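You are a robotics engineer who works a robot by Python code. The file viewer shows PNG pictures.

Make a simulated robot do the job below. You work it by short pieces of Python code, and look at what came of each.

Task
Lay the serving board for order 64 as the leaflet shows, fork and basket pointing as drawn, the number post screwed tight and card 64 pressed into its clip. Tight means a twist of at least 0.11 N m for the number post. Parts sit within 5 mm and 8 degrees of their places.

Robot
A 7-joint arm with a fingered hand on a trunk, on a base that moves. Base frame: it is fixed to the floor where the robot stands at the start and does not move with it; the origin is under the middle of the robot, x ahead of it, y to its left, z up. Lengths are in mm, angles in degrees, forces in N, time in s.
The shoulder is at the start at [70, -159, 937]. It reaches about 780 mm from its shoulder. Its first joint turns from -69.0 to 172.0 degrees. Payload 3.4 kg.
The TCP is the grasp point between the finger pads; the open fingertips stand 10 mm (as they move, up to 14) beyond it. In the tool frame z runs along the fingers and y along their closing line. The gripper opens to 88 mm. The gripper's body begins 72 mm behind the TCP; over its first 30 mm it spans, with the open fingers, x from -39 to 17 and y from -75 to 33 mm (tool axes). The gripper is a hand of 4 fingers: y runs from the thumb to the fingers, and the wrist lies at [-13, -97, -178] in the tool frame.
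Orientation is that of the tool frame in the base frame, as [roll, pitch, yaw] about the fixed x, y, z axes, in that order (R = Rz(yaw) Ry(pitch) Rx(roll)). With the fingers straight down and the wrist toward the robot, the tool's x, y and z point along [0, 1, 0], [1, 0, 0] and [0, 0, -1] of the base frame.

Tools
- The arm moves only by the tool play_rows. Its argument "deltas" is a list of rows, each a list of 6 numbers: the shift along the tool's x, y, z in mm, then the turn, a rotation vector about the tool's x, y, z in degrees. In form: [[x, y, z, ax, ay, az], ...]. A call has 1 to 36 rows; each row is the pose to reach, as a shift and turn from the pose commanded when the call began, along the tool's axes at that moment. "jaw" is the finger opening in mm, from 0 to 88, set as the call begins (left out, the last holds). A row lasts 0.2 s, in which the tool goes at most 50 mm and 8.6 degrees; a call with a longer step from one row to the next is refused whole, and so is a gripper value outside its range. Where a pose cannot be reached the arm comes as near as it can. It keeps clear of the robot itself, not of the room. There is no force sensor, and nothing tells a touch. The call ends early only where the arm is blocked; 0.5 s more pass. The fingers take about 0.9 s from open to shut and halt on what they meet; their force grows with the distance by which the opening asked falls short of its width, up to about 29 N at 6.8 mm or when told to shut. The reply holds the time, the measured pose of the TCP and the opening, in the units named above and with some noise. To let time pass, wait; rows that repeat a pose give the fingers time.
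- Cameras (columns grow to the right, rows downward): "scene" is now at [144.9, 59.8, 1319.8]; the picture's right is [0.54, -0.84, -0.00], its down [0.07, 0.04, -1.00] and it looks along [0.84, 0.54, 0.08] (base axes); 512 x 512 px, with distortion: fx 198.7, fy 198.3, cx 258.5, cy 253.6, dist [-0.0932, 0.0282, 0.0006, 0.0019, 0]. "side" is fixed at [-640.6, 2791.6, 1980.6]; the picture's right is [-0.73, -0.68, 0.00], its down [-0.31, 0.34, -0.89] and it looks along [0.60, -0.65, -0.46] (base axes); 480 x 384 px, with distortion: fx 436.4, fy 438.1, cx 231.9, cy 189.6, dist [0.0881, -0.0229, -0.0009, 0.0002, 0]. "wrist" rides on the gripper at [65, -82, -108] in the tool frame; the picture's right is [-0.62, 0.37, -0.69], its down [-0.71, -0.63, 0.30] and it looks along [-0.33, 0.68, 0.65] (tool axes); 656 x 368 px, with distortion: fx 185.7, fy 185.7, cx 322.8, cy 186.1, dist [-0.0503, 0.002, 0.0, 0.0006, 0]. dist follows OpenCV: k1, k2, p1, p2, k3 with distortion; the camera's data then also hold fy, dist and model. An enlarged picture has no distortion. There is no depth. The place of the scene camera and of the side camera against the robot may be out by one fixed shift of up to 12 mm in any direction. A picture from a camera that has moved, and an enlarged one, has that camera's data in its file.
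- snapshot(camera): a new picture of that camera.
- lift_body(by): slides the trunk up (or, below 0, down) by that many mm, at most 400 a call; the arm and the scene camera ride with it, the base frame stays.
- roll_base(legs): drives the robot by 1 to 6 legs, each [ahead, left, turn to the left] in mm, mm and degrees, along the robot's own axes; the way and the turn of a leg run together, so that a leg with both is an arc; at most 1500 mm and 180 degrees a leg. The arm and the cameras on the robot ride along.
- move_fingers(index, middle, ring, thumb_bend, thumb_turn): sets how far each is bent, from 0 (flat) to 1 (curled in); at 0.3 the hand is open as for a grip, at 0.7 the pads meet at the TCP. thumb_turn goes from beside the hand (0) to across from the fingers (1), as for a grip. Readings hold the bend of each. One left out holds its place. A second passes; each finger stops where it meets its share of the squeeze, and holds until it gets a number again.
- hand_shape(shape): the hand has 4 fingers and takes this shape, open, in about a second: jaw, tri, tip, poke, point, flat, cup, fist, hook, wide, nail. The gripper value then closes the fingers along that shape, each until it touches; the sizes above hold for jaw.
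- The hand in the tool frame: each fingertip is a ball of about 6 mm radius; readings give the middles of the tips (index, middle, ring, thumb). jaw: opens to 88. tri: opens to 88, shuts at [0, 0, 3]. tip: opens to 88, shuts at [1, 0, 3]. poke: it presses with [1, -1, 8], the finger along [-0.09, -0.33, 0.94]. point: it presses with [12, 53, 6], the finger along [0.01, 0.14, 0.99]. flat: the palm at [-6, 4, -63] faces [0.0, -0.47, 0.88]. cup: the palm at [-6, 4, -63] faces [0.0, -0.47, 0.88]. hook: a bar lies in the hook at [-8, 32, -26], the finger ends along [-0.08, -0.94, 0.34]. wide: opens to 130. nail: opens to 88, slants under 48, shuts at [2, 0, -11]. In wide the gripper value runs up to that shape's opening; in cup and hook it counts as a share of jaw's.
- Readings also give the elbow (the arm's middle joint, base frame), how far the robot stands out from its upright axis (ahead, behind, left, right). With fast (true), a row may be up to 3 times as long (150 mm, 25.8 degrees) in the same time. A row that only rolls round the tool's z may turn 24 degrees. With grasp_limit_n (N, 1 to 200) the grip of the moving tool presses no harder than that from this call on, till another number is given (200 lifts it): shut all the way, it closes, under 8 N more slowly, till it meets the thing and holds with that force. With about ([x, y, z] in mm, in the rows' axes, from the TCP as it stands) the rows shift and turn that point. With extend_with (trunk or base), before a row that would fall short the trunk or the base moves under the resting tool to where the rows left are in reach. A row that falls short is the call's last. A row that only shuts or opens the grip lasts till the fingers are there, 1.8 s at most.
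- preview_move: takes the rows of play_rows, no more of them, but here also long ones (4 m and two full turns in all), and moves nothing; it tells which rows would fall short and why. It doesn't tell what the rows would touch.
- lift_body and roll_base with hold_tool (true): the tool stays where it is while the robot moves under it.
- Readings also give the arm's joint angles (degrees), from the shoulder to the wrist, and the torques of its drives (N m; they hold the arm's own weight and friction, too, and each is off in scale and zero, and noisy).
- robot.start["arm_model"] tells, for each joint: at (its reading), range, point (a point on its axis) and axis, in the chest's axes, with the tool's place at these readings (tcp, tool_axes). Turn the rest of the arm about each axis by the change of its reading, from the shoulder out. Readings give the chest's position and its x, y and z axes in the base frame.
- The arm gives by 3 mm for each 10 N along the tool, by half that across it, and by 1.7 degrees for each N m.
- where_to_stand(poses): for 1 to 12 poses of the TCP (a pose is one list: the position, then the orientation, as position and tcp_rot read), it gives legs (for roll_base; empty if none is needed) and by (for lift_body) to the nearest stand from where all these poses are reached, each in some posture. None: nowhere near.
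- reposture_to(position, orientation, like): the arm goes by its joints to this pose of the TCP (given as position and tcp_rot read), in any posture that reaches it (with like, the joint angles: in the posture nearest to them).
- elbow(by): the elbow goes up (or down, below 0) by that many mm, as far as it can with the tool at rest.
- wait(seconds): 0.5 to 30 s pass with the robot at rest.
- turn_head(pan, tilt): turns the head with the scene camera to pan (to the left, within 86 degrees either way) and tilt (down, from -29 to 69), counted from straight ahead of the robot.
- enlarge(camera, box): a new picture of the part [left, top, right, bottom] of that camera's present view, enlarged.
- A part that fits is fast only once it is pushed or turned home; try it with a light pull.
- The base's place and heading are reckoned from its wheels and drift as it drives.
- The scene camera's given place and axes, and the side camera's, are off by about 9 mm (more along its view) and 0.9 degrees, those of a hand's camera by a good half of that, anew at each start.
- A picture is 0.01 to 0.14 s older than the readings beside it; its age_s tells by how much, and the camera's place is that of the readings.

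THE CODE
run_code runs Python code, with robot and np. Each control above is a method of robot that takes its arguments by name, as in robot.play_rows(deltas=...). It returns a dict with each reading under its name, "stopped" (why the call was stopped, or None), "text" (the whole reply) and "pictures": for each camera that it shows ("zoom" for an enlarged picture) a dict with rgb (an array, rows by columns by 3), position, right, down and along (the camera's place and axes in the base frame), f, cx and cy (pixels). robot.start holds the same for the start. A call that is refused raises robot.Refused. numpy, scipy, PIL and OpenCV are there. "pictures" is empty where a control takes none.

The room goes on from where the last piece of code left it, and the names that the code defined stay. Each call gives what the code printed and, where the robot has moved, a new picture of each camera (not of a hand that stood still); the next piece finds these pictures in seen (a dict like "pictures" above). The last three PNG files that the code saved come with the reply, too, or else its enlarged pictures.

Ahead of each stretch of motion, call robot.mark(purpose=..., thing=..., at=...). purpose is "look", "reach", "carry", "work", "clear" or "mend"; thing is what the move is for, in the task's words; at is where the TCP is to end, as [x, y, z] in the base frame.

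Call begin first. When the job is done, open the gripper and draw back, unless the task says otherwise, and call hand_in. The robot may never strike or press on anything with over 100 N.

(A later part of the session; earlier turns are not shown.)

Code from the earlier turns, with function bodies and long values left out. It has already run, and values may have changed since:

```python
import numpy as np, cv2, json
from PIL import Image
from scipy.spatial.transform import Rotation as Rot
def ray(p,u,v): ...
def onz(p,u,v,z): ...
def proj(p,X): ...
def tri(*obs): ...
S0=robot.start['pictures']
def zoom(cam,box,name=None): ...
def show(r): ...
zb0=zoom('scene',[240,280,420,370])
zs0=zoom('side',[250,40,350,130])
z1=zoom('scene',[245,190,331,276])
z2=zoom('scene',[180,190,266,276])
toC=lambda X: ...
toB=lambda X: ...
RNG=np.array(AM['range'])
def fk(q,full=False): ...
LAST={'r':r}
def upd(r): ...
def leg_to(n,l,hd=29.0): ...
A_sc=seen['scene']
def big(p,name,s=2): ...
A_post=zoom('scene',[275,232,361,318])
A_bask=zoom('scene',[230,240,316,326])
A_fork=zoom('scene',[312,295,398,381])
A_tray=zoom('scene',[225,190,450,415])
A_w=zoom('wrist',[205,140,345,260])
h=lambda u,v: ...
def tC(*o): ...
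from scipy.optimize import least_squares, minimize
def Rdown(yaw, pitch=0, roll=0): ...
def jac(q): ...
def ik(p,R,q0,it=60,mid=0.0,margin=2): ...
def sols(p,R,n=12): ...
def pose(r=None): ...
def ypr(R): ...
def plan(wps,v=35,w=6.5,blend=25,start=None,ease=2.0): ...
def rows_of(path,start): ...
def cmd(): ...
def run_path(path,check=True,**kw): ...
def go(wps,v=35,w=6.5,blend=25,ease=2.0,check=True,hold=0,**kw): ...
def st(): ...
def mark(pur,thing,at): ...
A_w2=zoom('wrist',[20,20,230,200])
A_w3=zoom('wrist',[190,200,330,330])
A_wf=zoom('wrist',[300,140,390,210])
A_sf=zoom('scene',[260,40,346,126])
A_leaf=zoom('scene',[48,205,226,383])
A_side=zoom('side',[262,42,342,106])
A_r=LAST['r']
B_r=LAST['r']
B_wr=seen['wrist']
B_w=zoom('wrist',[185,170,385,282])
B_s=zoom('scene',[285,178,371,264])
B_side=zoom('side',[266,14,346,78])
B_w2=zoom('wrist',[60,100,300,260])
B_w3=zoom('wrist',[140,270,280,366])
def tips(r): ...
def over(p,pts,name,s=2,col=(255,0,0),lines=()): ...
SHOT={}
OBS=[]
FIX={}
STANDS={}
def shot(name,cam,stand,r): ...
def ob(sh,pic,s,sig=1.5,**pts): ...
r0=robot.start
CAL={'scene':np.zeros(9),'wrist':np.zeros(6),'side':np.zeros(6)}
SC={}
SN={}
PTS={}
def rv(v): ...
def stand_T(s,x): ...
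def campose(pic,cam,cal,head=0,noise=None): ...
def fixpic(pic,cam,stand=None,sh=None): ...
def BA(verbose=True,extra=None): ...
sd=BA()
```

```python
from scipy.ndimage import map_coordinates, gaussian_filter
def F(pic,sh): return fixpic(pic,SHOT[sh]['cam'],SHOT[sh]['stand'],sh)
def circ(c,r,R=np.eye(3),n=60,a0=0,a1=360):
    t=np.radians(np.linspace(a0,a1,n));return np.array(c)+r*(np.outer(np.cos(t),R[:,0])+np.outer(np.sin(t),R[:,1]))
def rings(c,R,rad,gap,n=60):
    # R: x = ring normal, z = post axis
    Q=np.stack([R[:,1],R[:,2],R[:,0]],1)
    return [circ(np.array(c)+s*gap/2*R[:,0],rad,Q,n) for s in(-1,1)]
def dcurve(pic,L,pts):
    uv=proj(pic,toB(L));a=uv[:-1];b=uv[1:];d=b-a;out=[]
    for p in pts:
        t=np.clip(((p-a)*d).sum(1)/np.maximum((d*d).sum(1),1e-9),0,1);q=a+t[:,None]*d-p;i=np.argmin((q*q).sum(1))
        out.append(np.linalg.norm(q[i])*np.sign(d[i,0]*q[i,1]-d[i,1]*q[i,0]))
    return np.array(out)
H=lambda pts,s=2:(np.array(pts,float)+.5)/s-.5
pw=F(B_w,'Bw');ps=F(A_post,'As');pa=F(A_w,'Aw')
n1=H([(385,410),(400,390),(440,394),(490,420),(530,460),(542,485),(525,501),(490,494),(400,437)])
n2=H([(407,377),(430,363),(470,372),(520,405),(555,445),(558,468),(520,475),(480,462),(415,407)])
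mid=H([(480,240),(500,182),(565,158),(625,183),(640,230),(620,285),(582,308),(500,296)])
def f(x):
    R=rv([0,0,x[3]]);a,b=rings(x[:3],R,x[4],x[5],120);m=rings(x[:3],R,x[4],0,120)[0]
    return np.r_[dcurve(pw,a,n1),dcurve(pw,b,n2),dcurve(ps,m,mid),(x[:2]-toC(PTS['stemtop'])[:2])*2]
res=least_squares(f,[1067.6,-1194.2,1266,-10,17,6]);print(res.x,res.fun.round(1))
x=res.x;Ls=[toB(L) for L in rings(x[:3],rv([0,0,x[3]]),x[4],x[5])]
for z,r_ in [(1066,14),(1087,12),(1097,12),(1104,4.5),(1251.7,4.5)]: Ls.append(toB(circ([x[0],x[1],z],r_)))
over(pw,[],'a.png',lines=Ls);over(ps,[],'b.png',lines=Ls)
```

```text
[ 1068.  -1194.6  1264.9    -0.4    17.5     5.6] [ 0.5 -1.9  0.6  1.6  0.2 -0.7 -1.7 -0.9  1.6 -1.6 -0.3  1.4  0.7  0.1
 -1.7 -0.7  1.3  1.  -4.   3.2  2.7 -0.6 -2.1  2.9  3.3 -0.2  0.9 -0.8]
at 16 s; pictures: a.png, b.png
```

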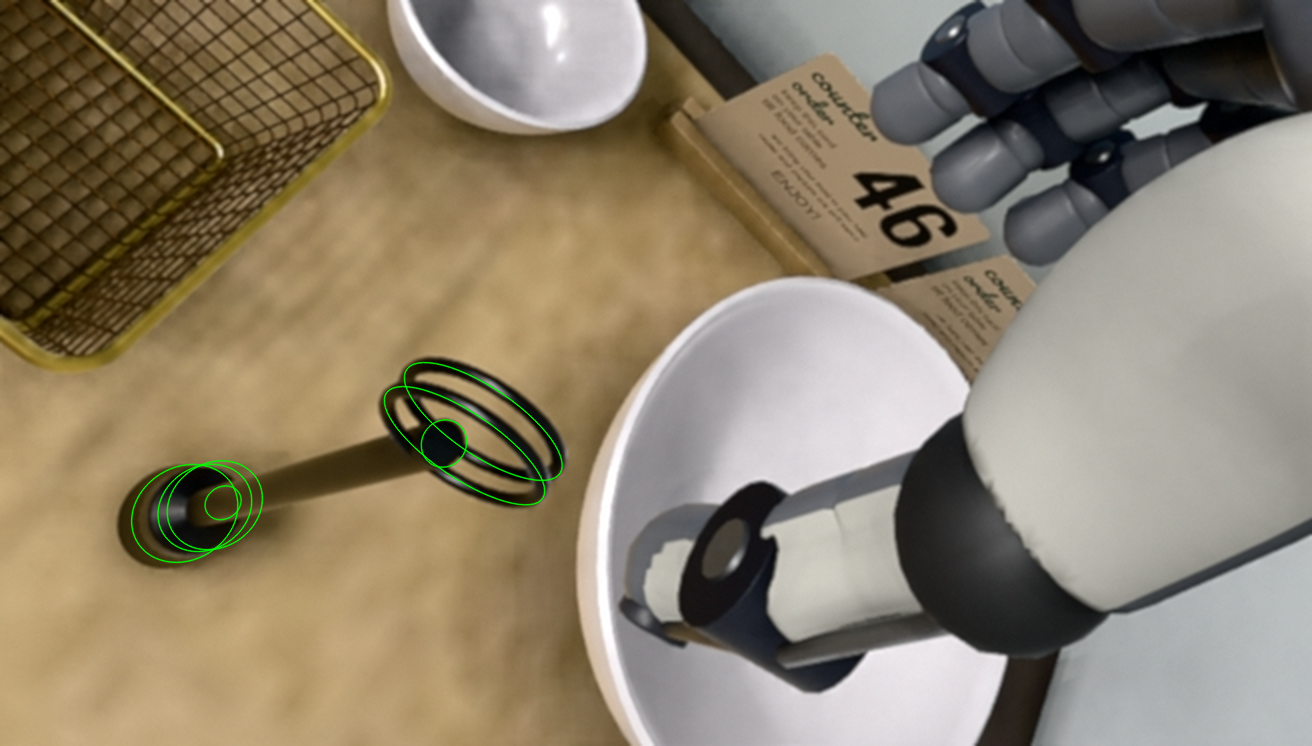

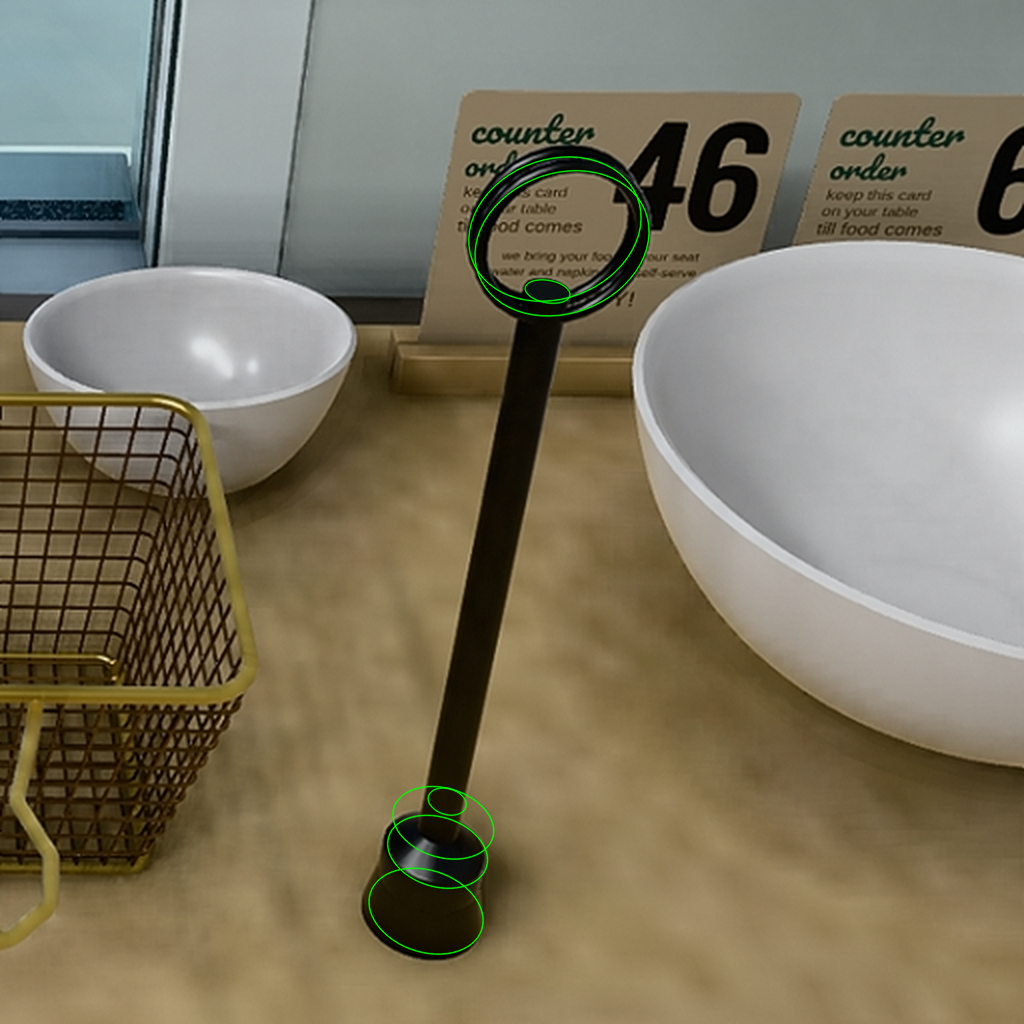

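```python
mark('reach','number post',[1067,-1193,1238])
r=go([([1066.8,-1193.2,1238],Rdown(-0.8))],jaw=40,v=28)
C_r=r;C_w=zoom('wrist',[215,150,395,252]);C_s=zoom('scene',[280,228,366,314])
shot('Cw','wrist',1,r)
print(r['fingertips'])
over(F(C_w,'Cw'),tips(r),'a.png',lines=Ls);over(F(C_s,'As'),tips(r),'b.png',lines=Ls)
```

```text
t 17.9 TCP [ 1066.5 -1191.6  1238.1] ypr [-0.7  0.3  0.1] w 39.4 q [157.9, 27.7, 29.2, 93.0, -57.1, -49.9, 39.3] elbow [  705.6 -1327.7  1439.5] base [  508.1 -1054.8] 30.2 trunk 2.0
[[4.9, 26.2, 2.9], [-9.0, 25.9, 2.8], [-23.0, 26.3, 0.1], [-0.3, -25.3, 2.7]]
at 18 s; pictures: scene, wrist, side, a.png, b.png
```

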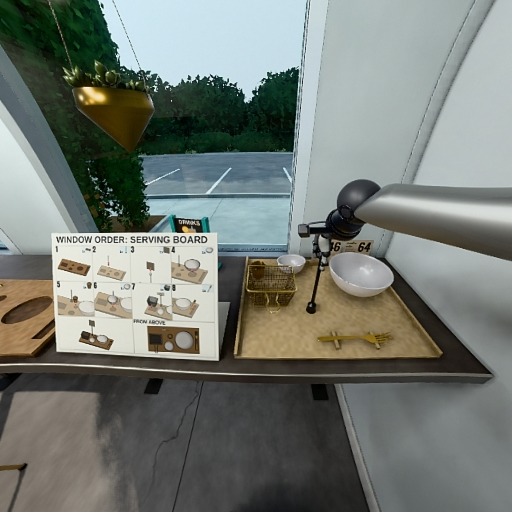

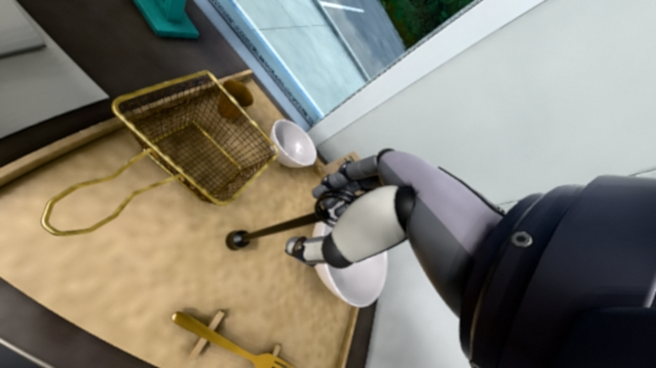

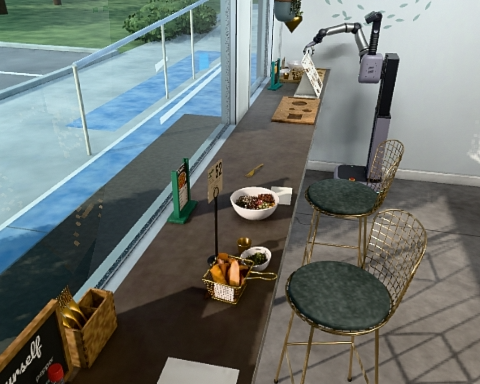

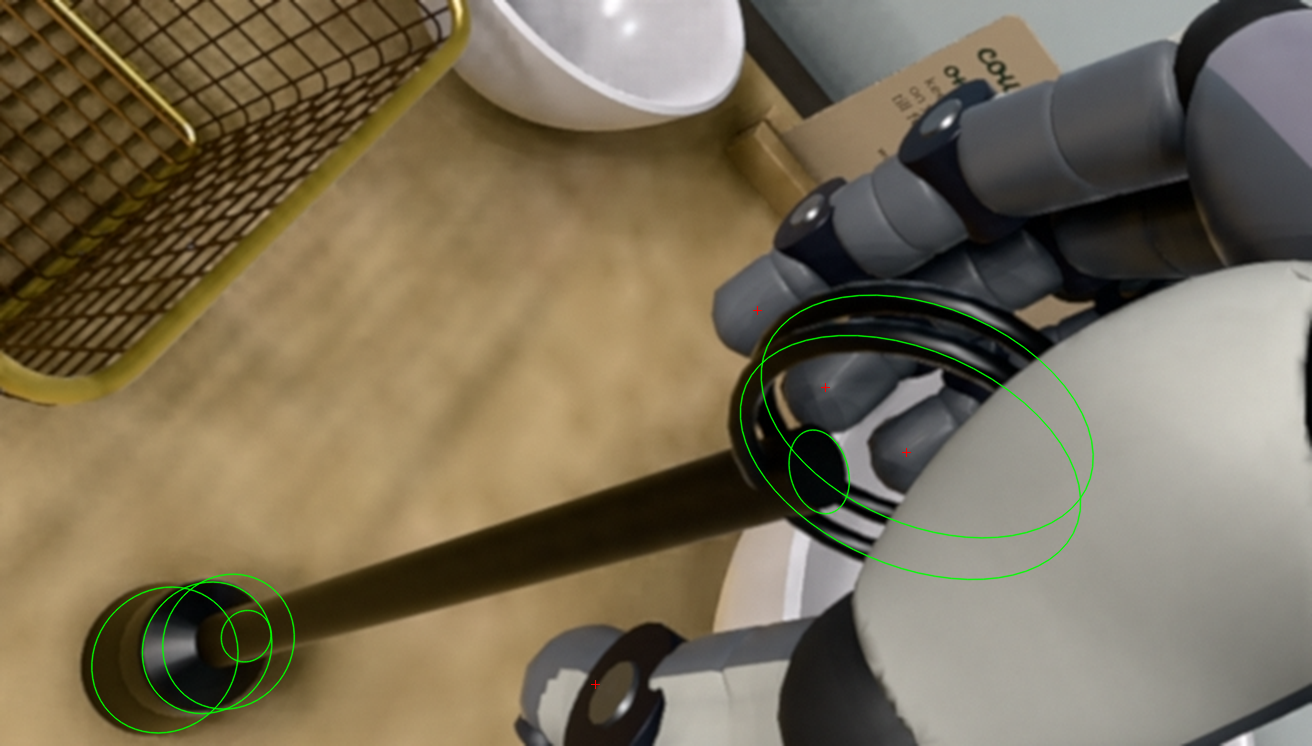

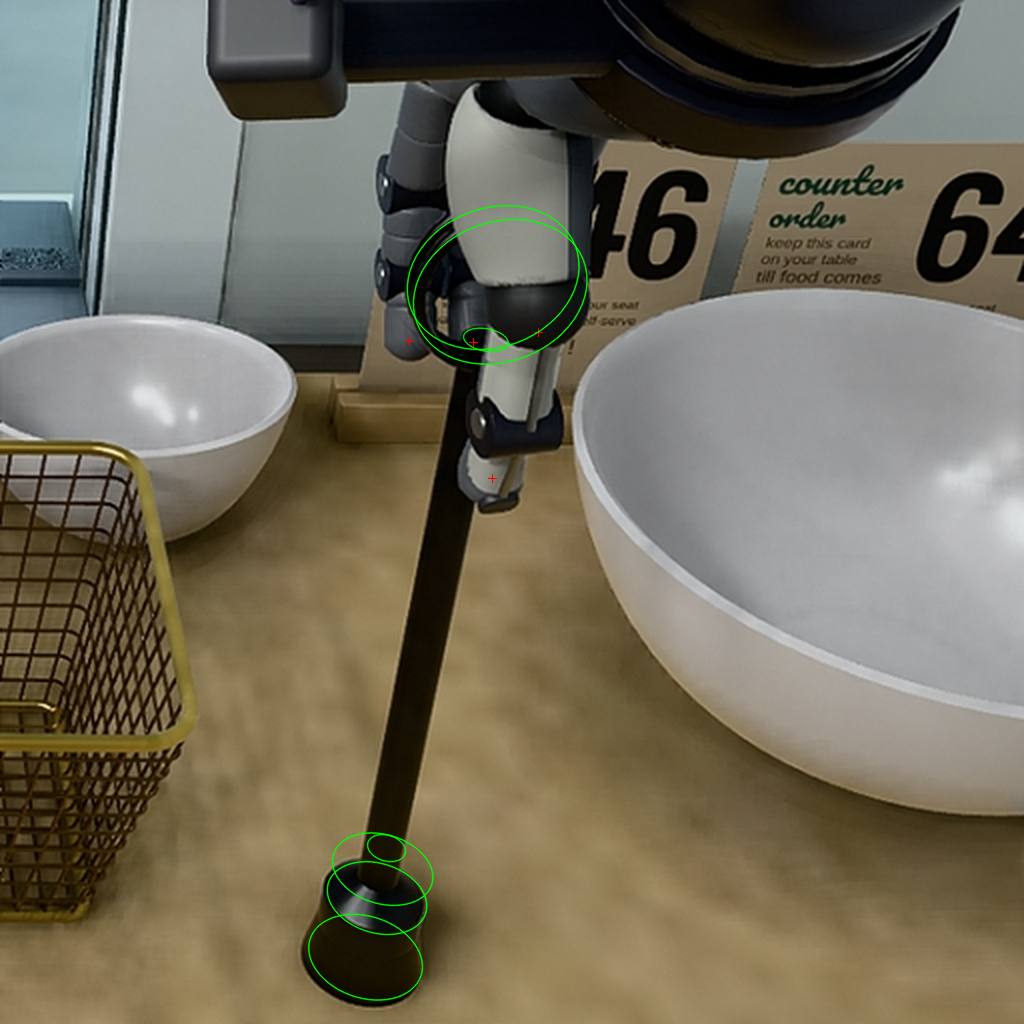

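```python
C_w2=zoom('wrist',[30,55,330,250]);C_w3=zoom('wrist',[150,285,300,368])
r=upd(robot.play_rows(deltas=[[0,0,0,0,0,0]],jaw=0));st();print(r['fingertips'],r['bend'])
D_w=zoom('wrist',[215,150,395,252]);D_s=zoom('scene',[280,228,366,314]);D_r=r
over(fixpic(D_w,'wrist',1),tips(r),'a.png',lines=Ls);over(F(D_s,'As'),tips(r),'b.png',lines=Ls);big(C_w2,'c.png')
```

```text
t 20.3 TCP [ 1066.6 -1191.7  1238.1] ypr [-0.7  0.2 -0. ] w 0.0 q [157.9, 27.7, 29.1, 93.0, -57.2, -49.9, 39.3] elbow [  705.6 -1327.7  1439.5] base [  508.1 -1054.8] 30.2 trunk 2.0
[[5.6, 1.2, 3.0], [-7.9, 9.1, 4.2], [-22.3, 0.2, 0.8], [0.6, -4.0, 0.9]] [0.71, 0.67, 0.72, 0.7, 1.0]
at 20 s; pictures: scene, wrist, side, a.png, b.png, c.png
```

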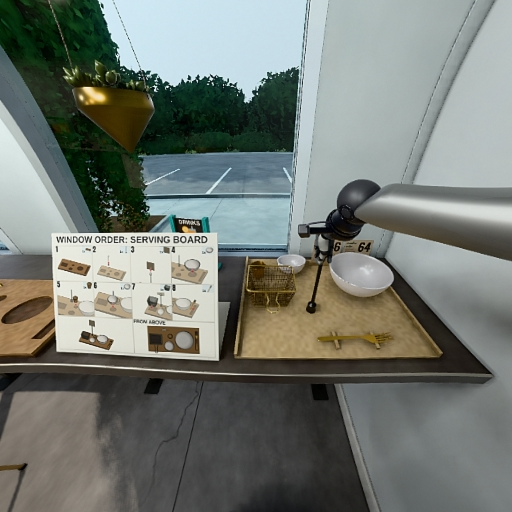

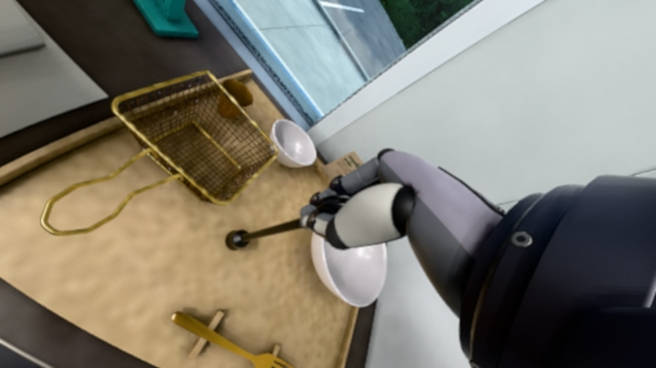

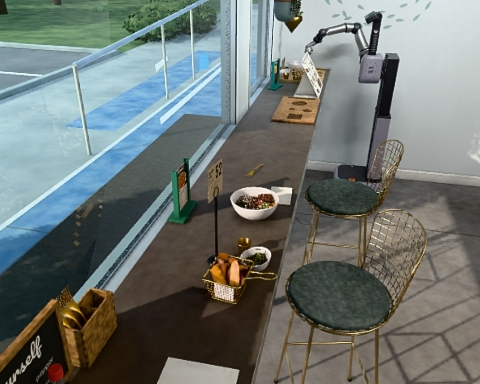

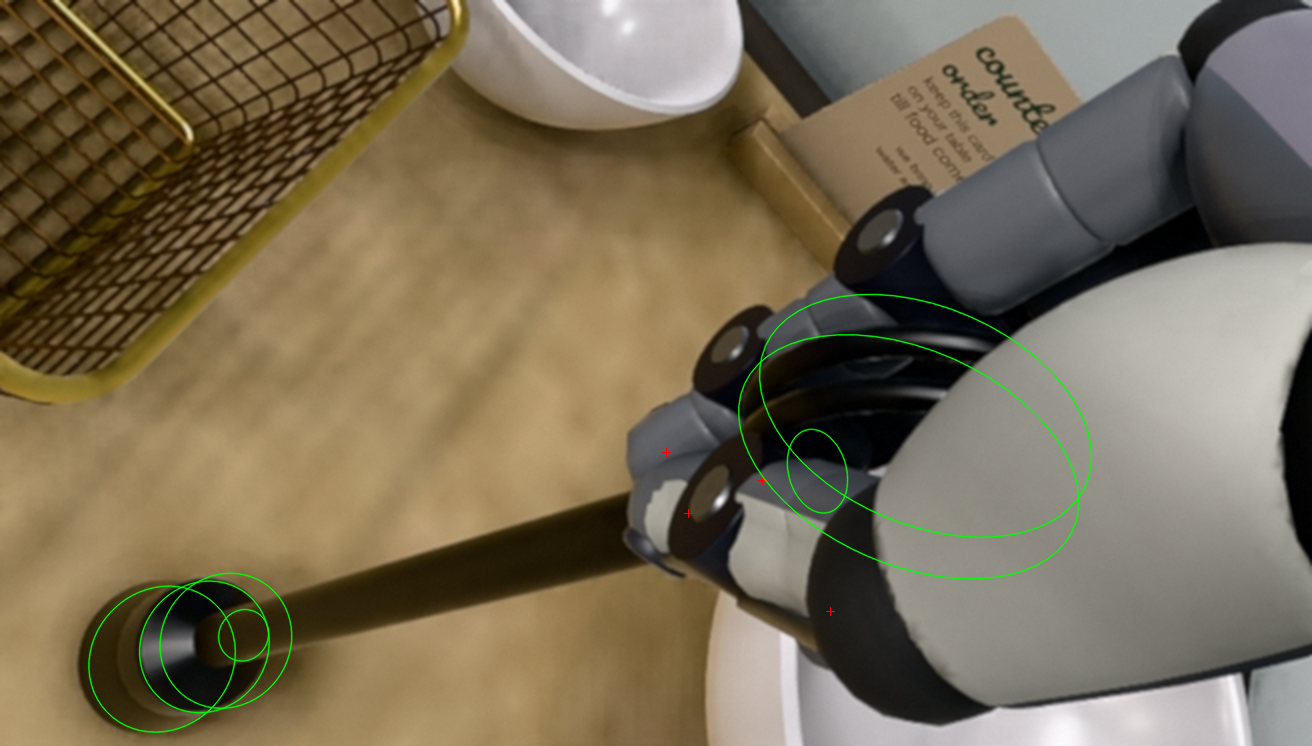

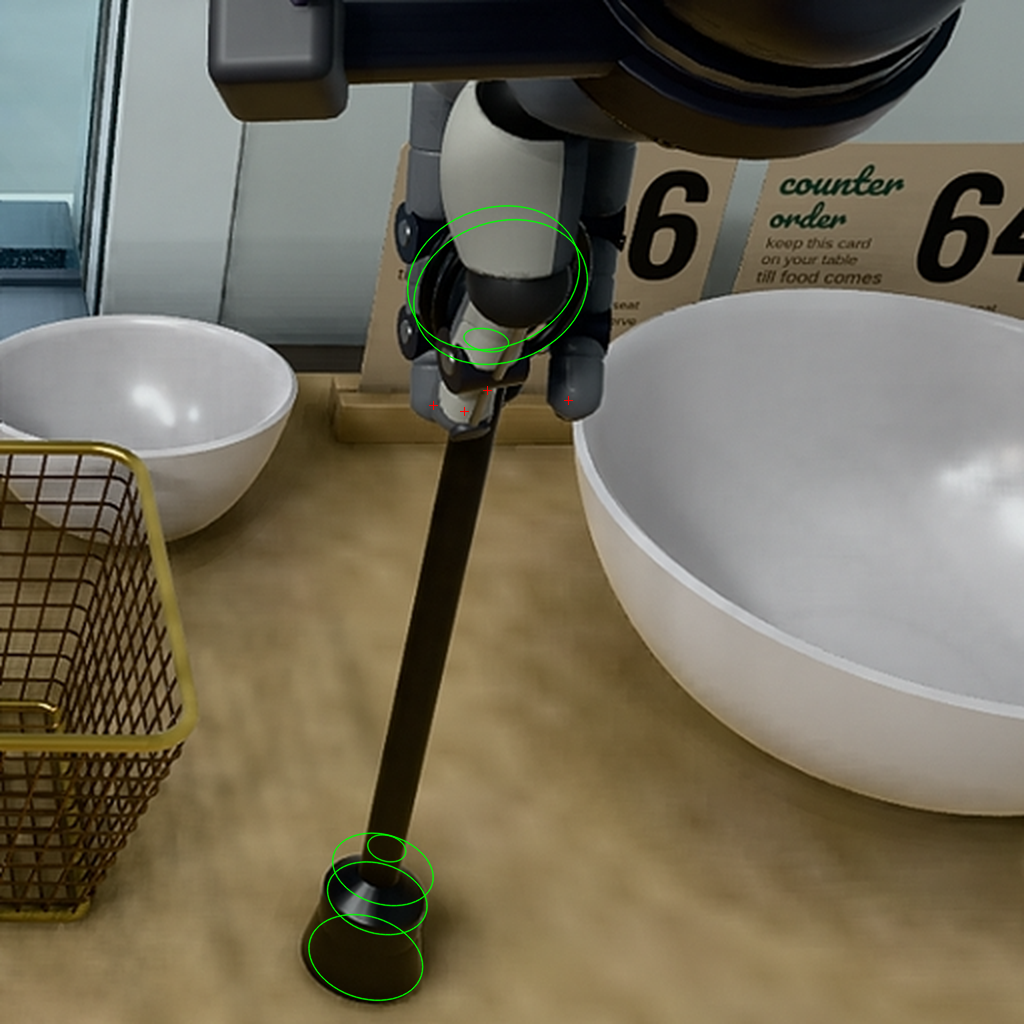

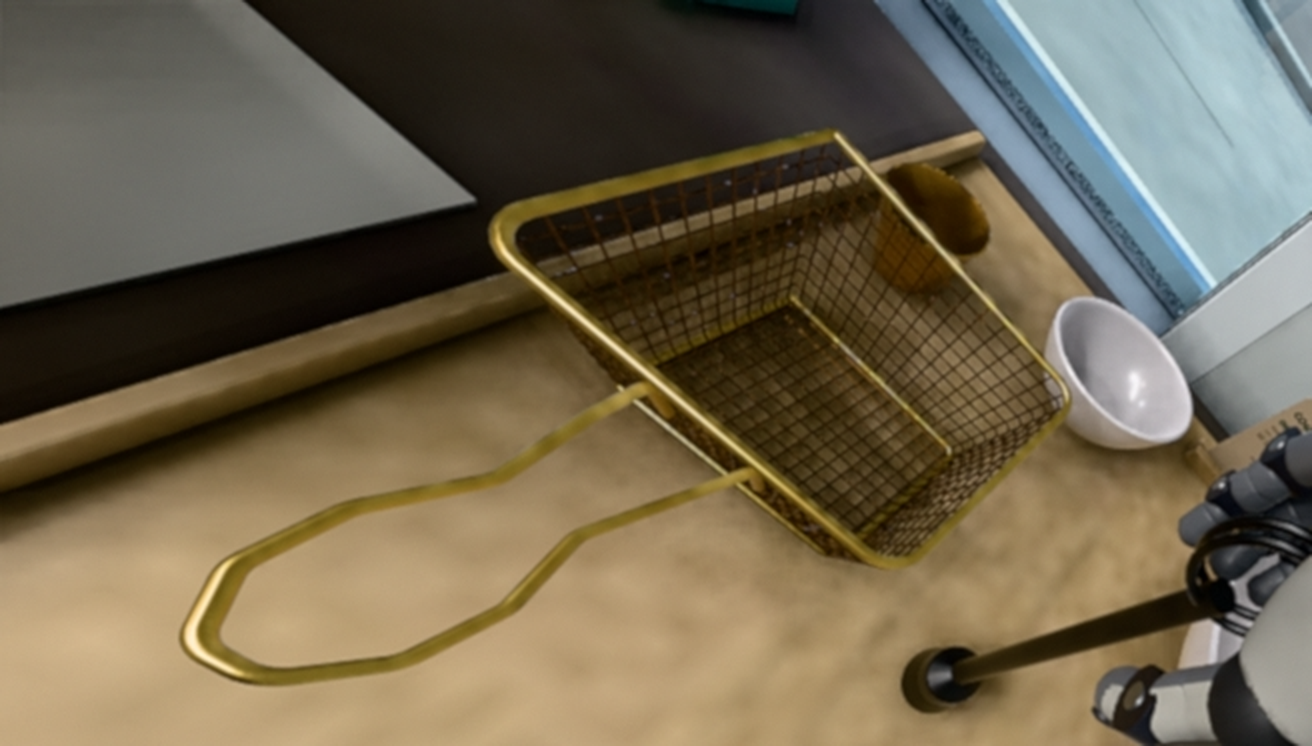

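```python
def baseC(r=None):
    r=r or LAST['r'];b=r['robot x, y, heading'];return toC([b[0],b[1],0]),b[2]-29
def rel(X,Y,z,R):
    b,hd=baseC();Rz=rv([0,0,hd]);return b+Rz@np.array([X,Y,z]),Rz@R
def pv(path):
    return robot.preview_move(deltas=rows_of(path,cmd()))['text'].split('\nfingertips')[0]
print('stool',toC(onz(S0['side'],342,193,760)),toC(onz(S0['side'],390,142,1000)),toC(onz(S0['scene'],190,440,760)))
def margin(q): return np.minimum(q-RNG[:,0],RNG[:,1]-q)
for X in (430,480,530):
  for Y in (-40,-160,-280):
    path=[rel(360,-120,1330,Rdown(0)),rel(X,Y,1290,Rdown(45))]+[rel(X,Y,1250,Rdown(y)) for y in (90,105,60,30,0,-30,-60,-75,-90,-100,-110)]
    print(X,Y,pv(path)[:260])
```

```text
stool [714.6 354.1 760. ] [ 468.1   80.3 1000. ] [790.6 248.6 760. ]
430 -40 every row is in reach
430 -160 every row is in reach
430 -280 every row is in reach
480 -40 every row is in reach
480 -160 every row is in reach
480 -280 every row is in reach
530 -40 would fall short: row 13 (row 13: joint 6 at its end (1 is at the shoulder); short by 0.0 mm and 7.0 degrees; no clear posture reaches the last pose from here; it does with the base 100.0 mm ahead and 0.0 to the left; it does with the tool turned by [12.0, -9.
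530 -160 every row is in reach
530 -280 would fall short: row 4 (row 4: joint 6 at its end (1 is at the shoulder); short by 0.0 mm and 6.0 degrees; another posture of the arm reaches the last pose; with extend_with the robot looks for a place from which the rows are in reach)
at 20 s; pictures: scene, wrist, side
```

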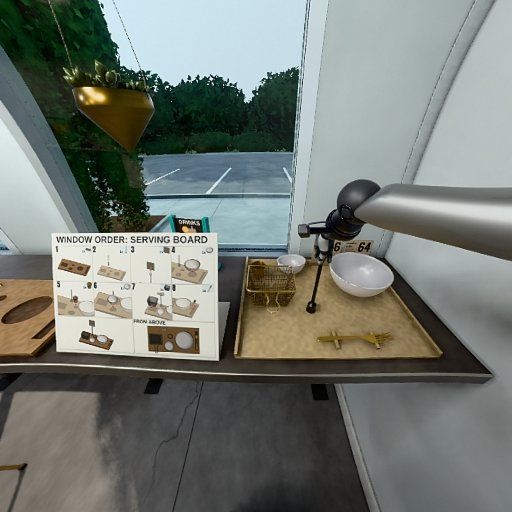

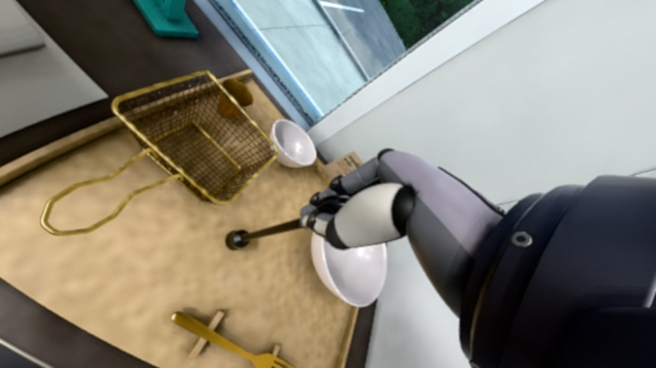

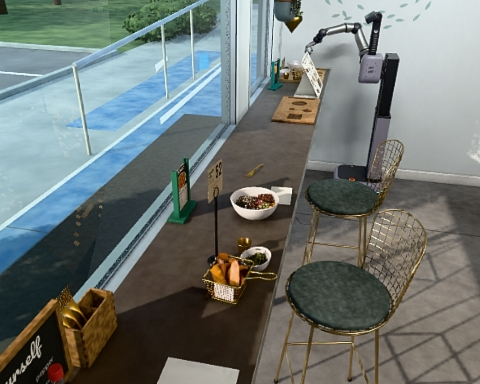

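```python
w0=fixpic(S0['wrist'],'wrist',0);s0=fixpic(S0['scene'],'scene',0);sd0=fixpic(S0['side'],'side')
for uv in [(104,142),(69,211)]: print('foot',toC(onz(w0,*uv,0)))
print('foot',toC(onz(F(A_sc,'As'),24,467,250)))
zst=zoom('side',[285,125,445,300]);big(zst,'a.png')
Image.fromarray(S0['wrist']['rgb'][:330,:330]).resize((990,990),Image.LANCZOS).save('b.png')
Image.fromarray(S0['scene']['rgb'][350:,:260]).resize((1040,648),Image.LANCZOS).save('c.png')
for uv in [(150,280),(140,340),(78,270)]: print('base',(onz(S0['wrist'],*uv,250)))
```

```text
foot [915. 225.   0.]
foot [521.  208.2   0. ]
foot [869.7  23.9 250. ]
base [306.9 -42.6 250. ]
base [ 127.8 -174.4  250. ]
base [209.3 170.1 250. ]
at 20 s; pictures: a.png, b.png, c.png
```

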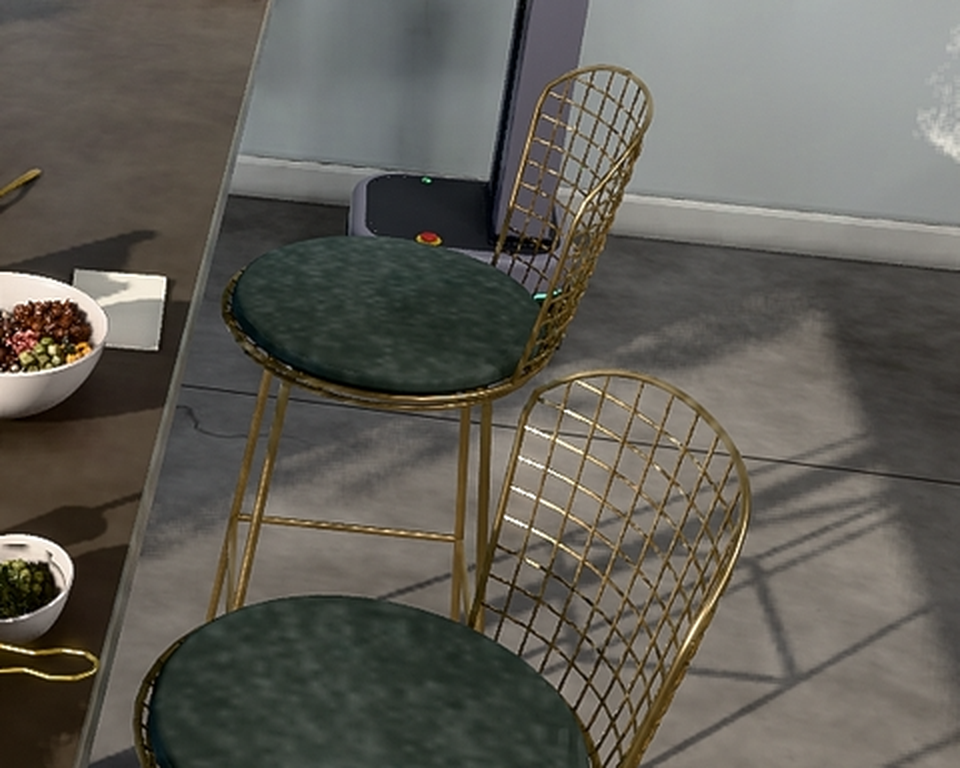

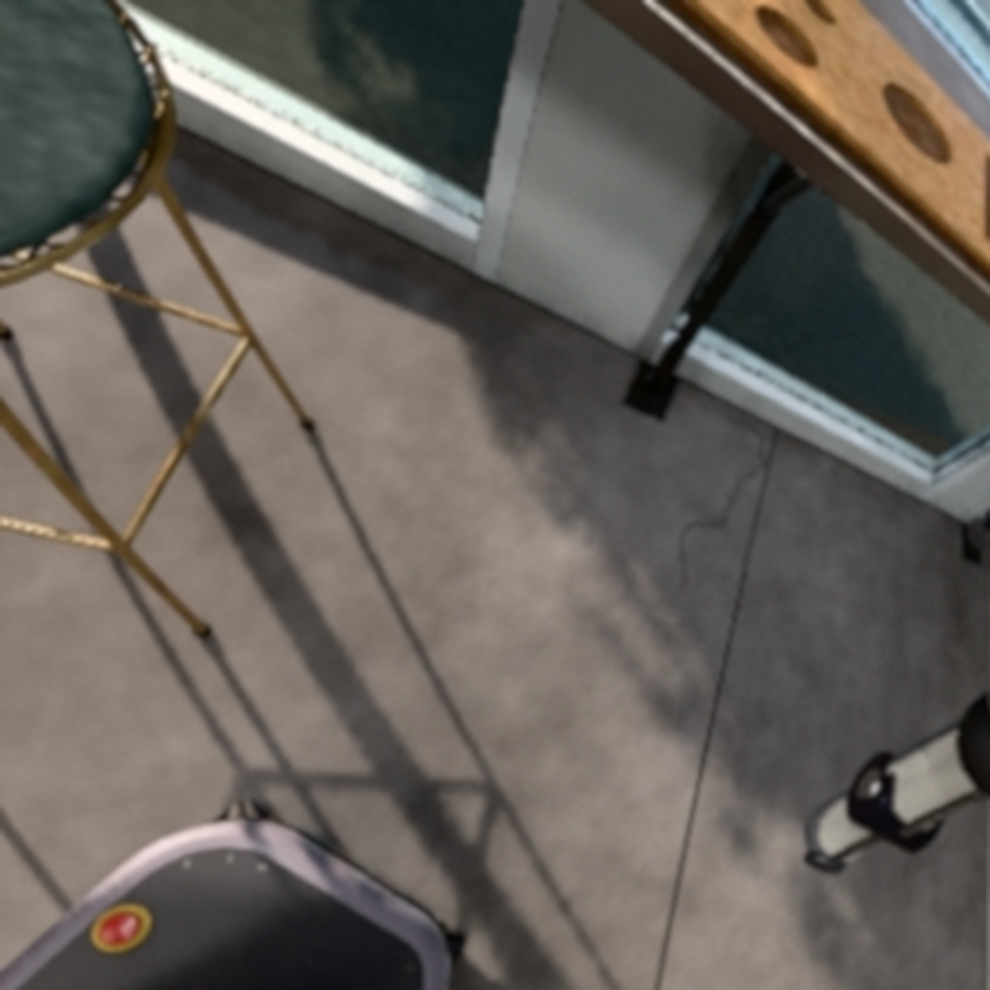

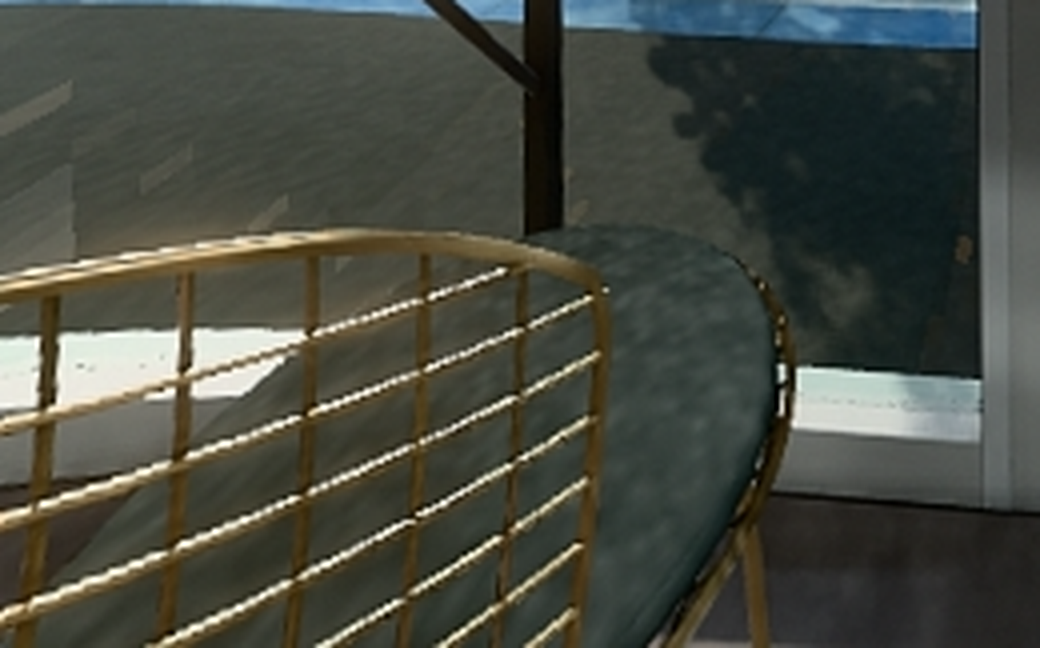

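```python
for X in (460,490,510):
  for Y in (0,20):
    path=[rel(360,-60,1330,Rdown(0)),rel(X,Y,1290,Rdown(45))]+[rel(X,Y,1250,Rdown(y)) for y in (90,105,120,60,30,0,-30,-60,-75,-90,-100,-110)]
    print(X,Y,pv(path)[:200])
```

```text
460 0 every row is in reach
460 20 would fall short: row 14 (row 14: the arm would meet the robot's body; short by 0.0 mm and 8.0 degrees; no clear posture reaches the last pose from here; it does with the base 100.0 mm ahead and 0.0 t
490 0 would fall short: row 14 (row 14: the arm would meet the robot's body; short by 0.0 mm and 9.0 degrees; no clear posture reaches the last pose from here; it does with the base 100.0 mm ahead and 0.0 t
490 20 would fall short: row 13, 14 (row 13: the arm would meet the robot's body; short by 0.0 mm and 5.0 degrees; no clear posture reaches the last pose from here; it does with the base 100.0 mm ahead and 0
510 0 would fall short: row 13, 14 (row 13: the arm would meet the robot's body; short by 0.0 mm and 3.0 degrees; no clear posture reaches the last pose from here; it does with the base 100.0 mm ahead and 0
510 20 would fall short: row 13, 14 (row 13: the arm would meet the robot's body; short by 0.0 mm and 10.0 degrees; no clear posture reaches the last pose from here; it does with the base 100.0 mm ahead and
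at 20 s; pictures: scene, wrist, side
```

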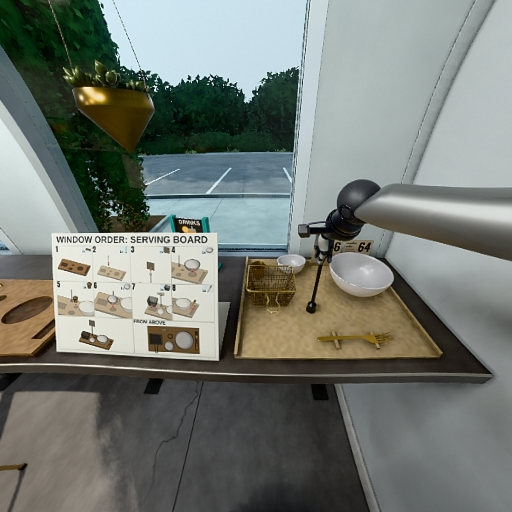

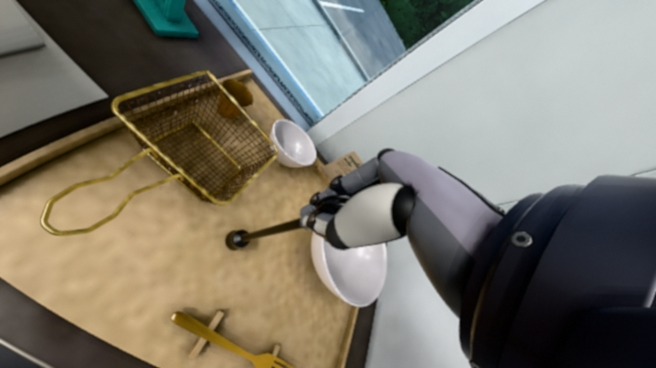

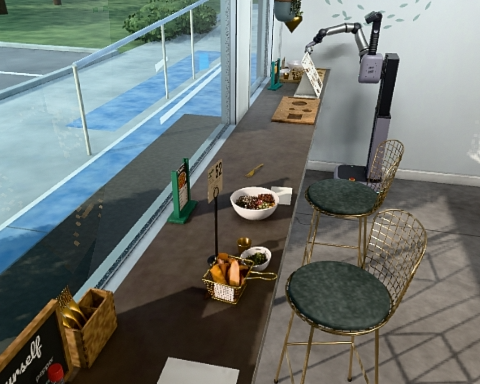

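```python
mark('carry','number post',[1149,-128,1270])
r=go([([1066,-1193,1310],None),([890,-1140,1335],Rdown(50))],v=30,blend=50)
print(r['fingertips'])
E_r=r;E_w=zoom('wrist',[215,150,395,252]);E_sc=seen['scene']
p,R=pose();uv=proj(fixpic(robot.snapshot(camera='scene')['pictures']['scene'],'scene',1),toB(p-[0,0,70]))[0];print(uv)
E_s=zoom('scene',[uv[0]-90,uv[1]-90,uv[0]+90,uv[1]+90])
uv=proj(fixpic(S0['side'],'side'),toB(p-[0,0,50]))[0];E_side=zoom('side',[uv[0]-40,max(0,uv[1]-32),uv[0]+40,max(0,uv[1]-32)+64])
def postlines(c,R):
    # c = ring centre, R: x ring normal, z up the axis
    L=rings(c,R,16.6,5.6)
    for z,r_ in [(-200.5,15),(-178.5,12),(-171,4.7),(-13.8,4.7)]: L.append(circ(c+z*R[:,2],r_,R))
    return [toB(l) for l in L]
pD,RD=pose(D_r);PIN=(RD.T@(np.array([1067.3,-1195,1266])-pD),RD.T@rv([0,0,-0.5]))
def postnow(r=None):
    p,R=pose(r);return p+R@PIN[0],R@PIN[1]
L=postlines(*postnow())
over(fixpic(E_w,'wrist',1),tips(r),'a.png',lines=L);over(F(E_s,'As'),tips(r),'b.png',lines=L);over(F(E_side,'side'),[],'c.png',lines=L)
```

```text
t 23.6 TCP [  889.4 -1138.1  1335.7] ypr [50.1  0.   0.3] w 0.0 q [153.1, 54.9, 73.4, 105.5, -48.7, -77.7, 6.2] elbow [  678.3 -1426.3  1375.3] base [  508.1 -1054.8] 30.2 trunk 2.0
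[[6.2, 1.3, 3.6], [-8.6, 6.8, 3.5], [-23.6, -4.1, -1.2], [0.6, -4.0, 0.9]]
[316.6 308.9]
at 24 s; pictures: scene, wrist, side, a.png, b.png, c.png
```

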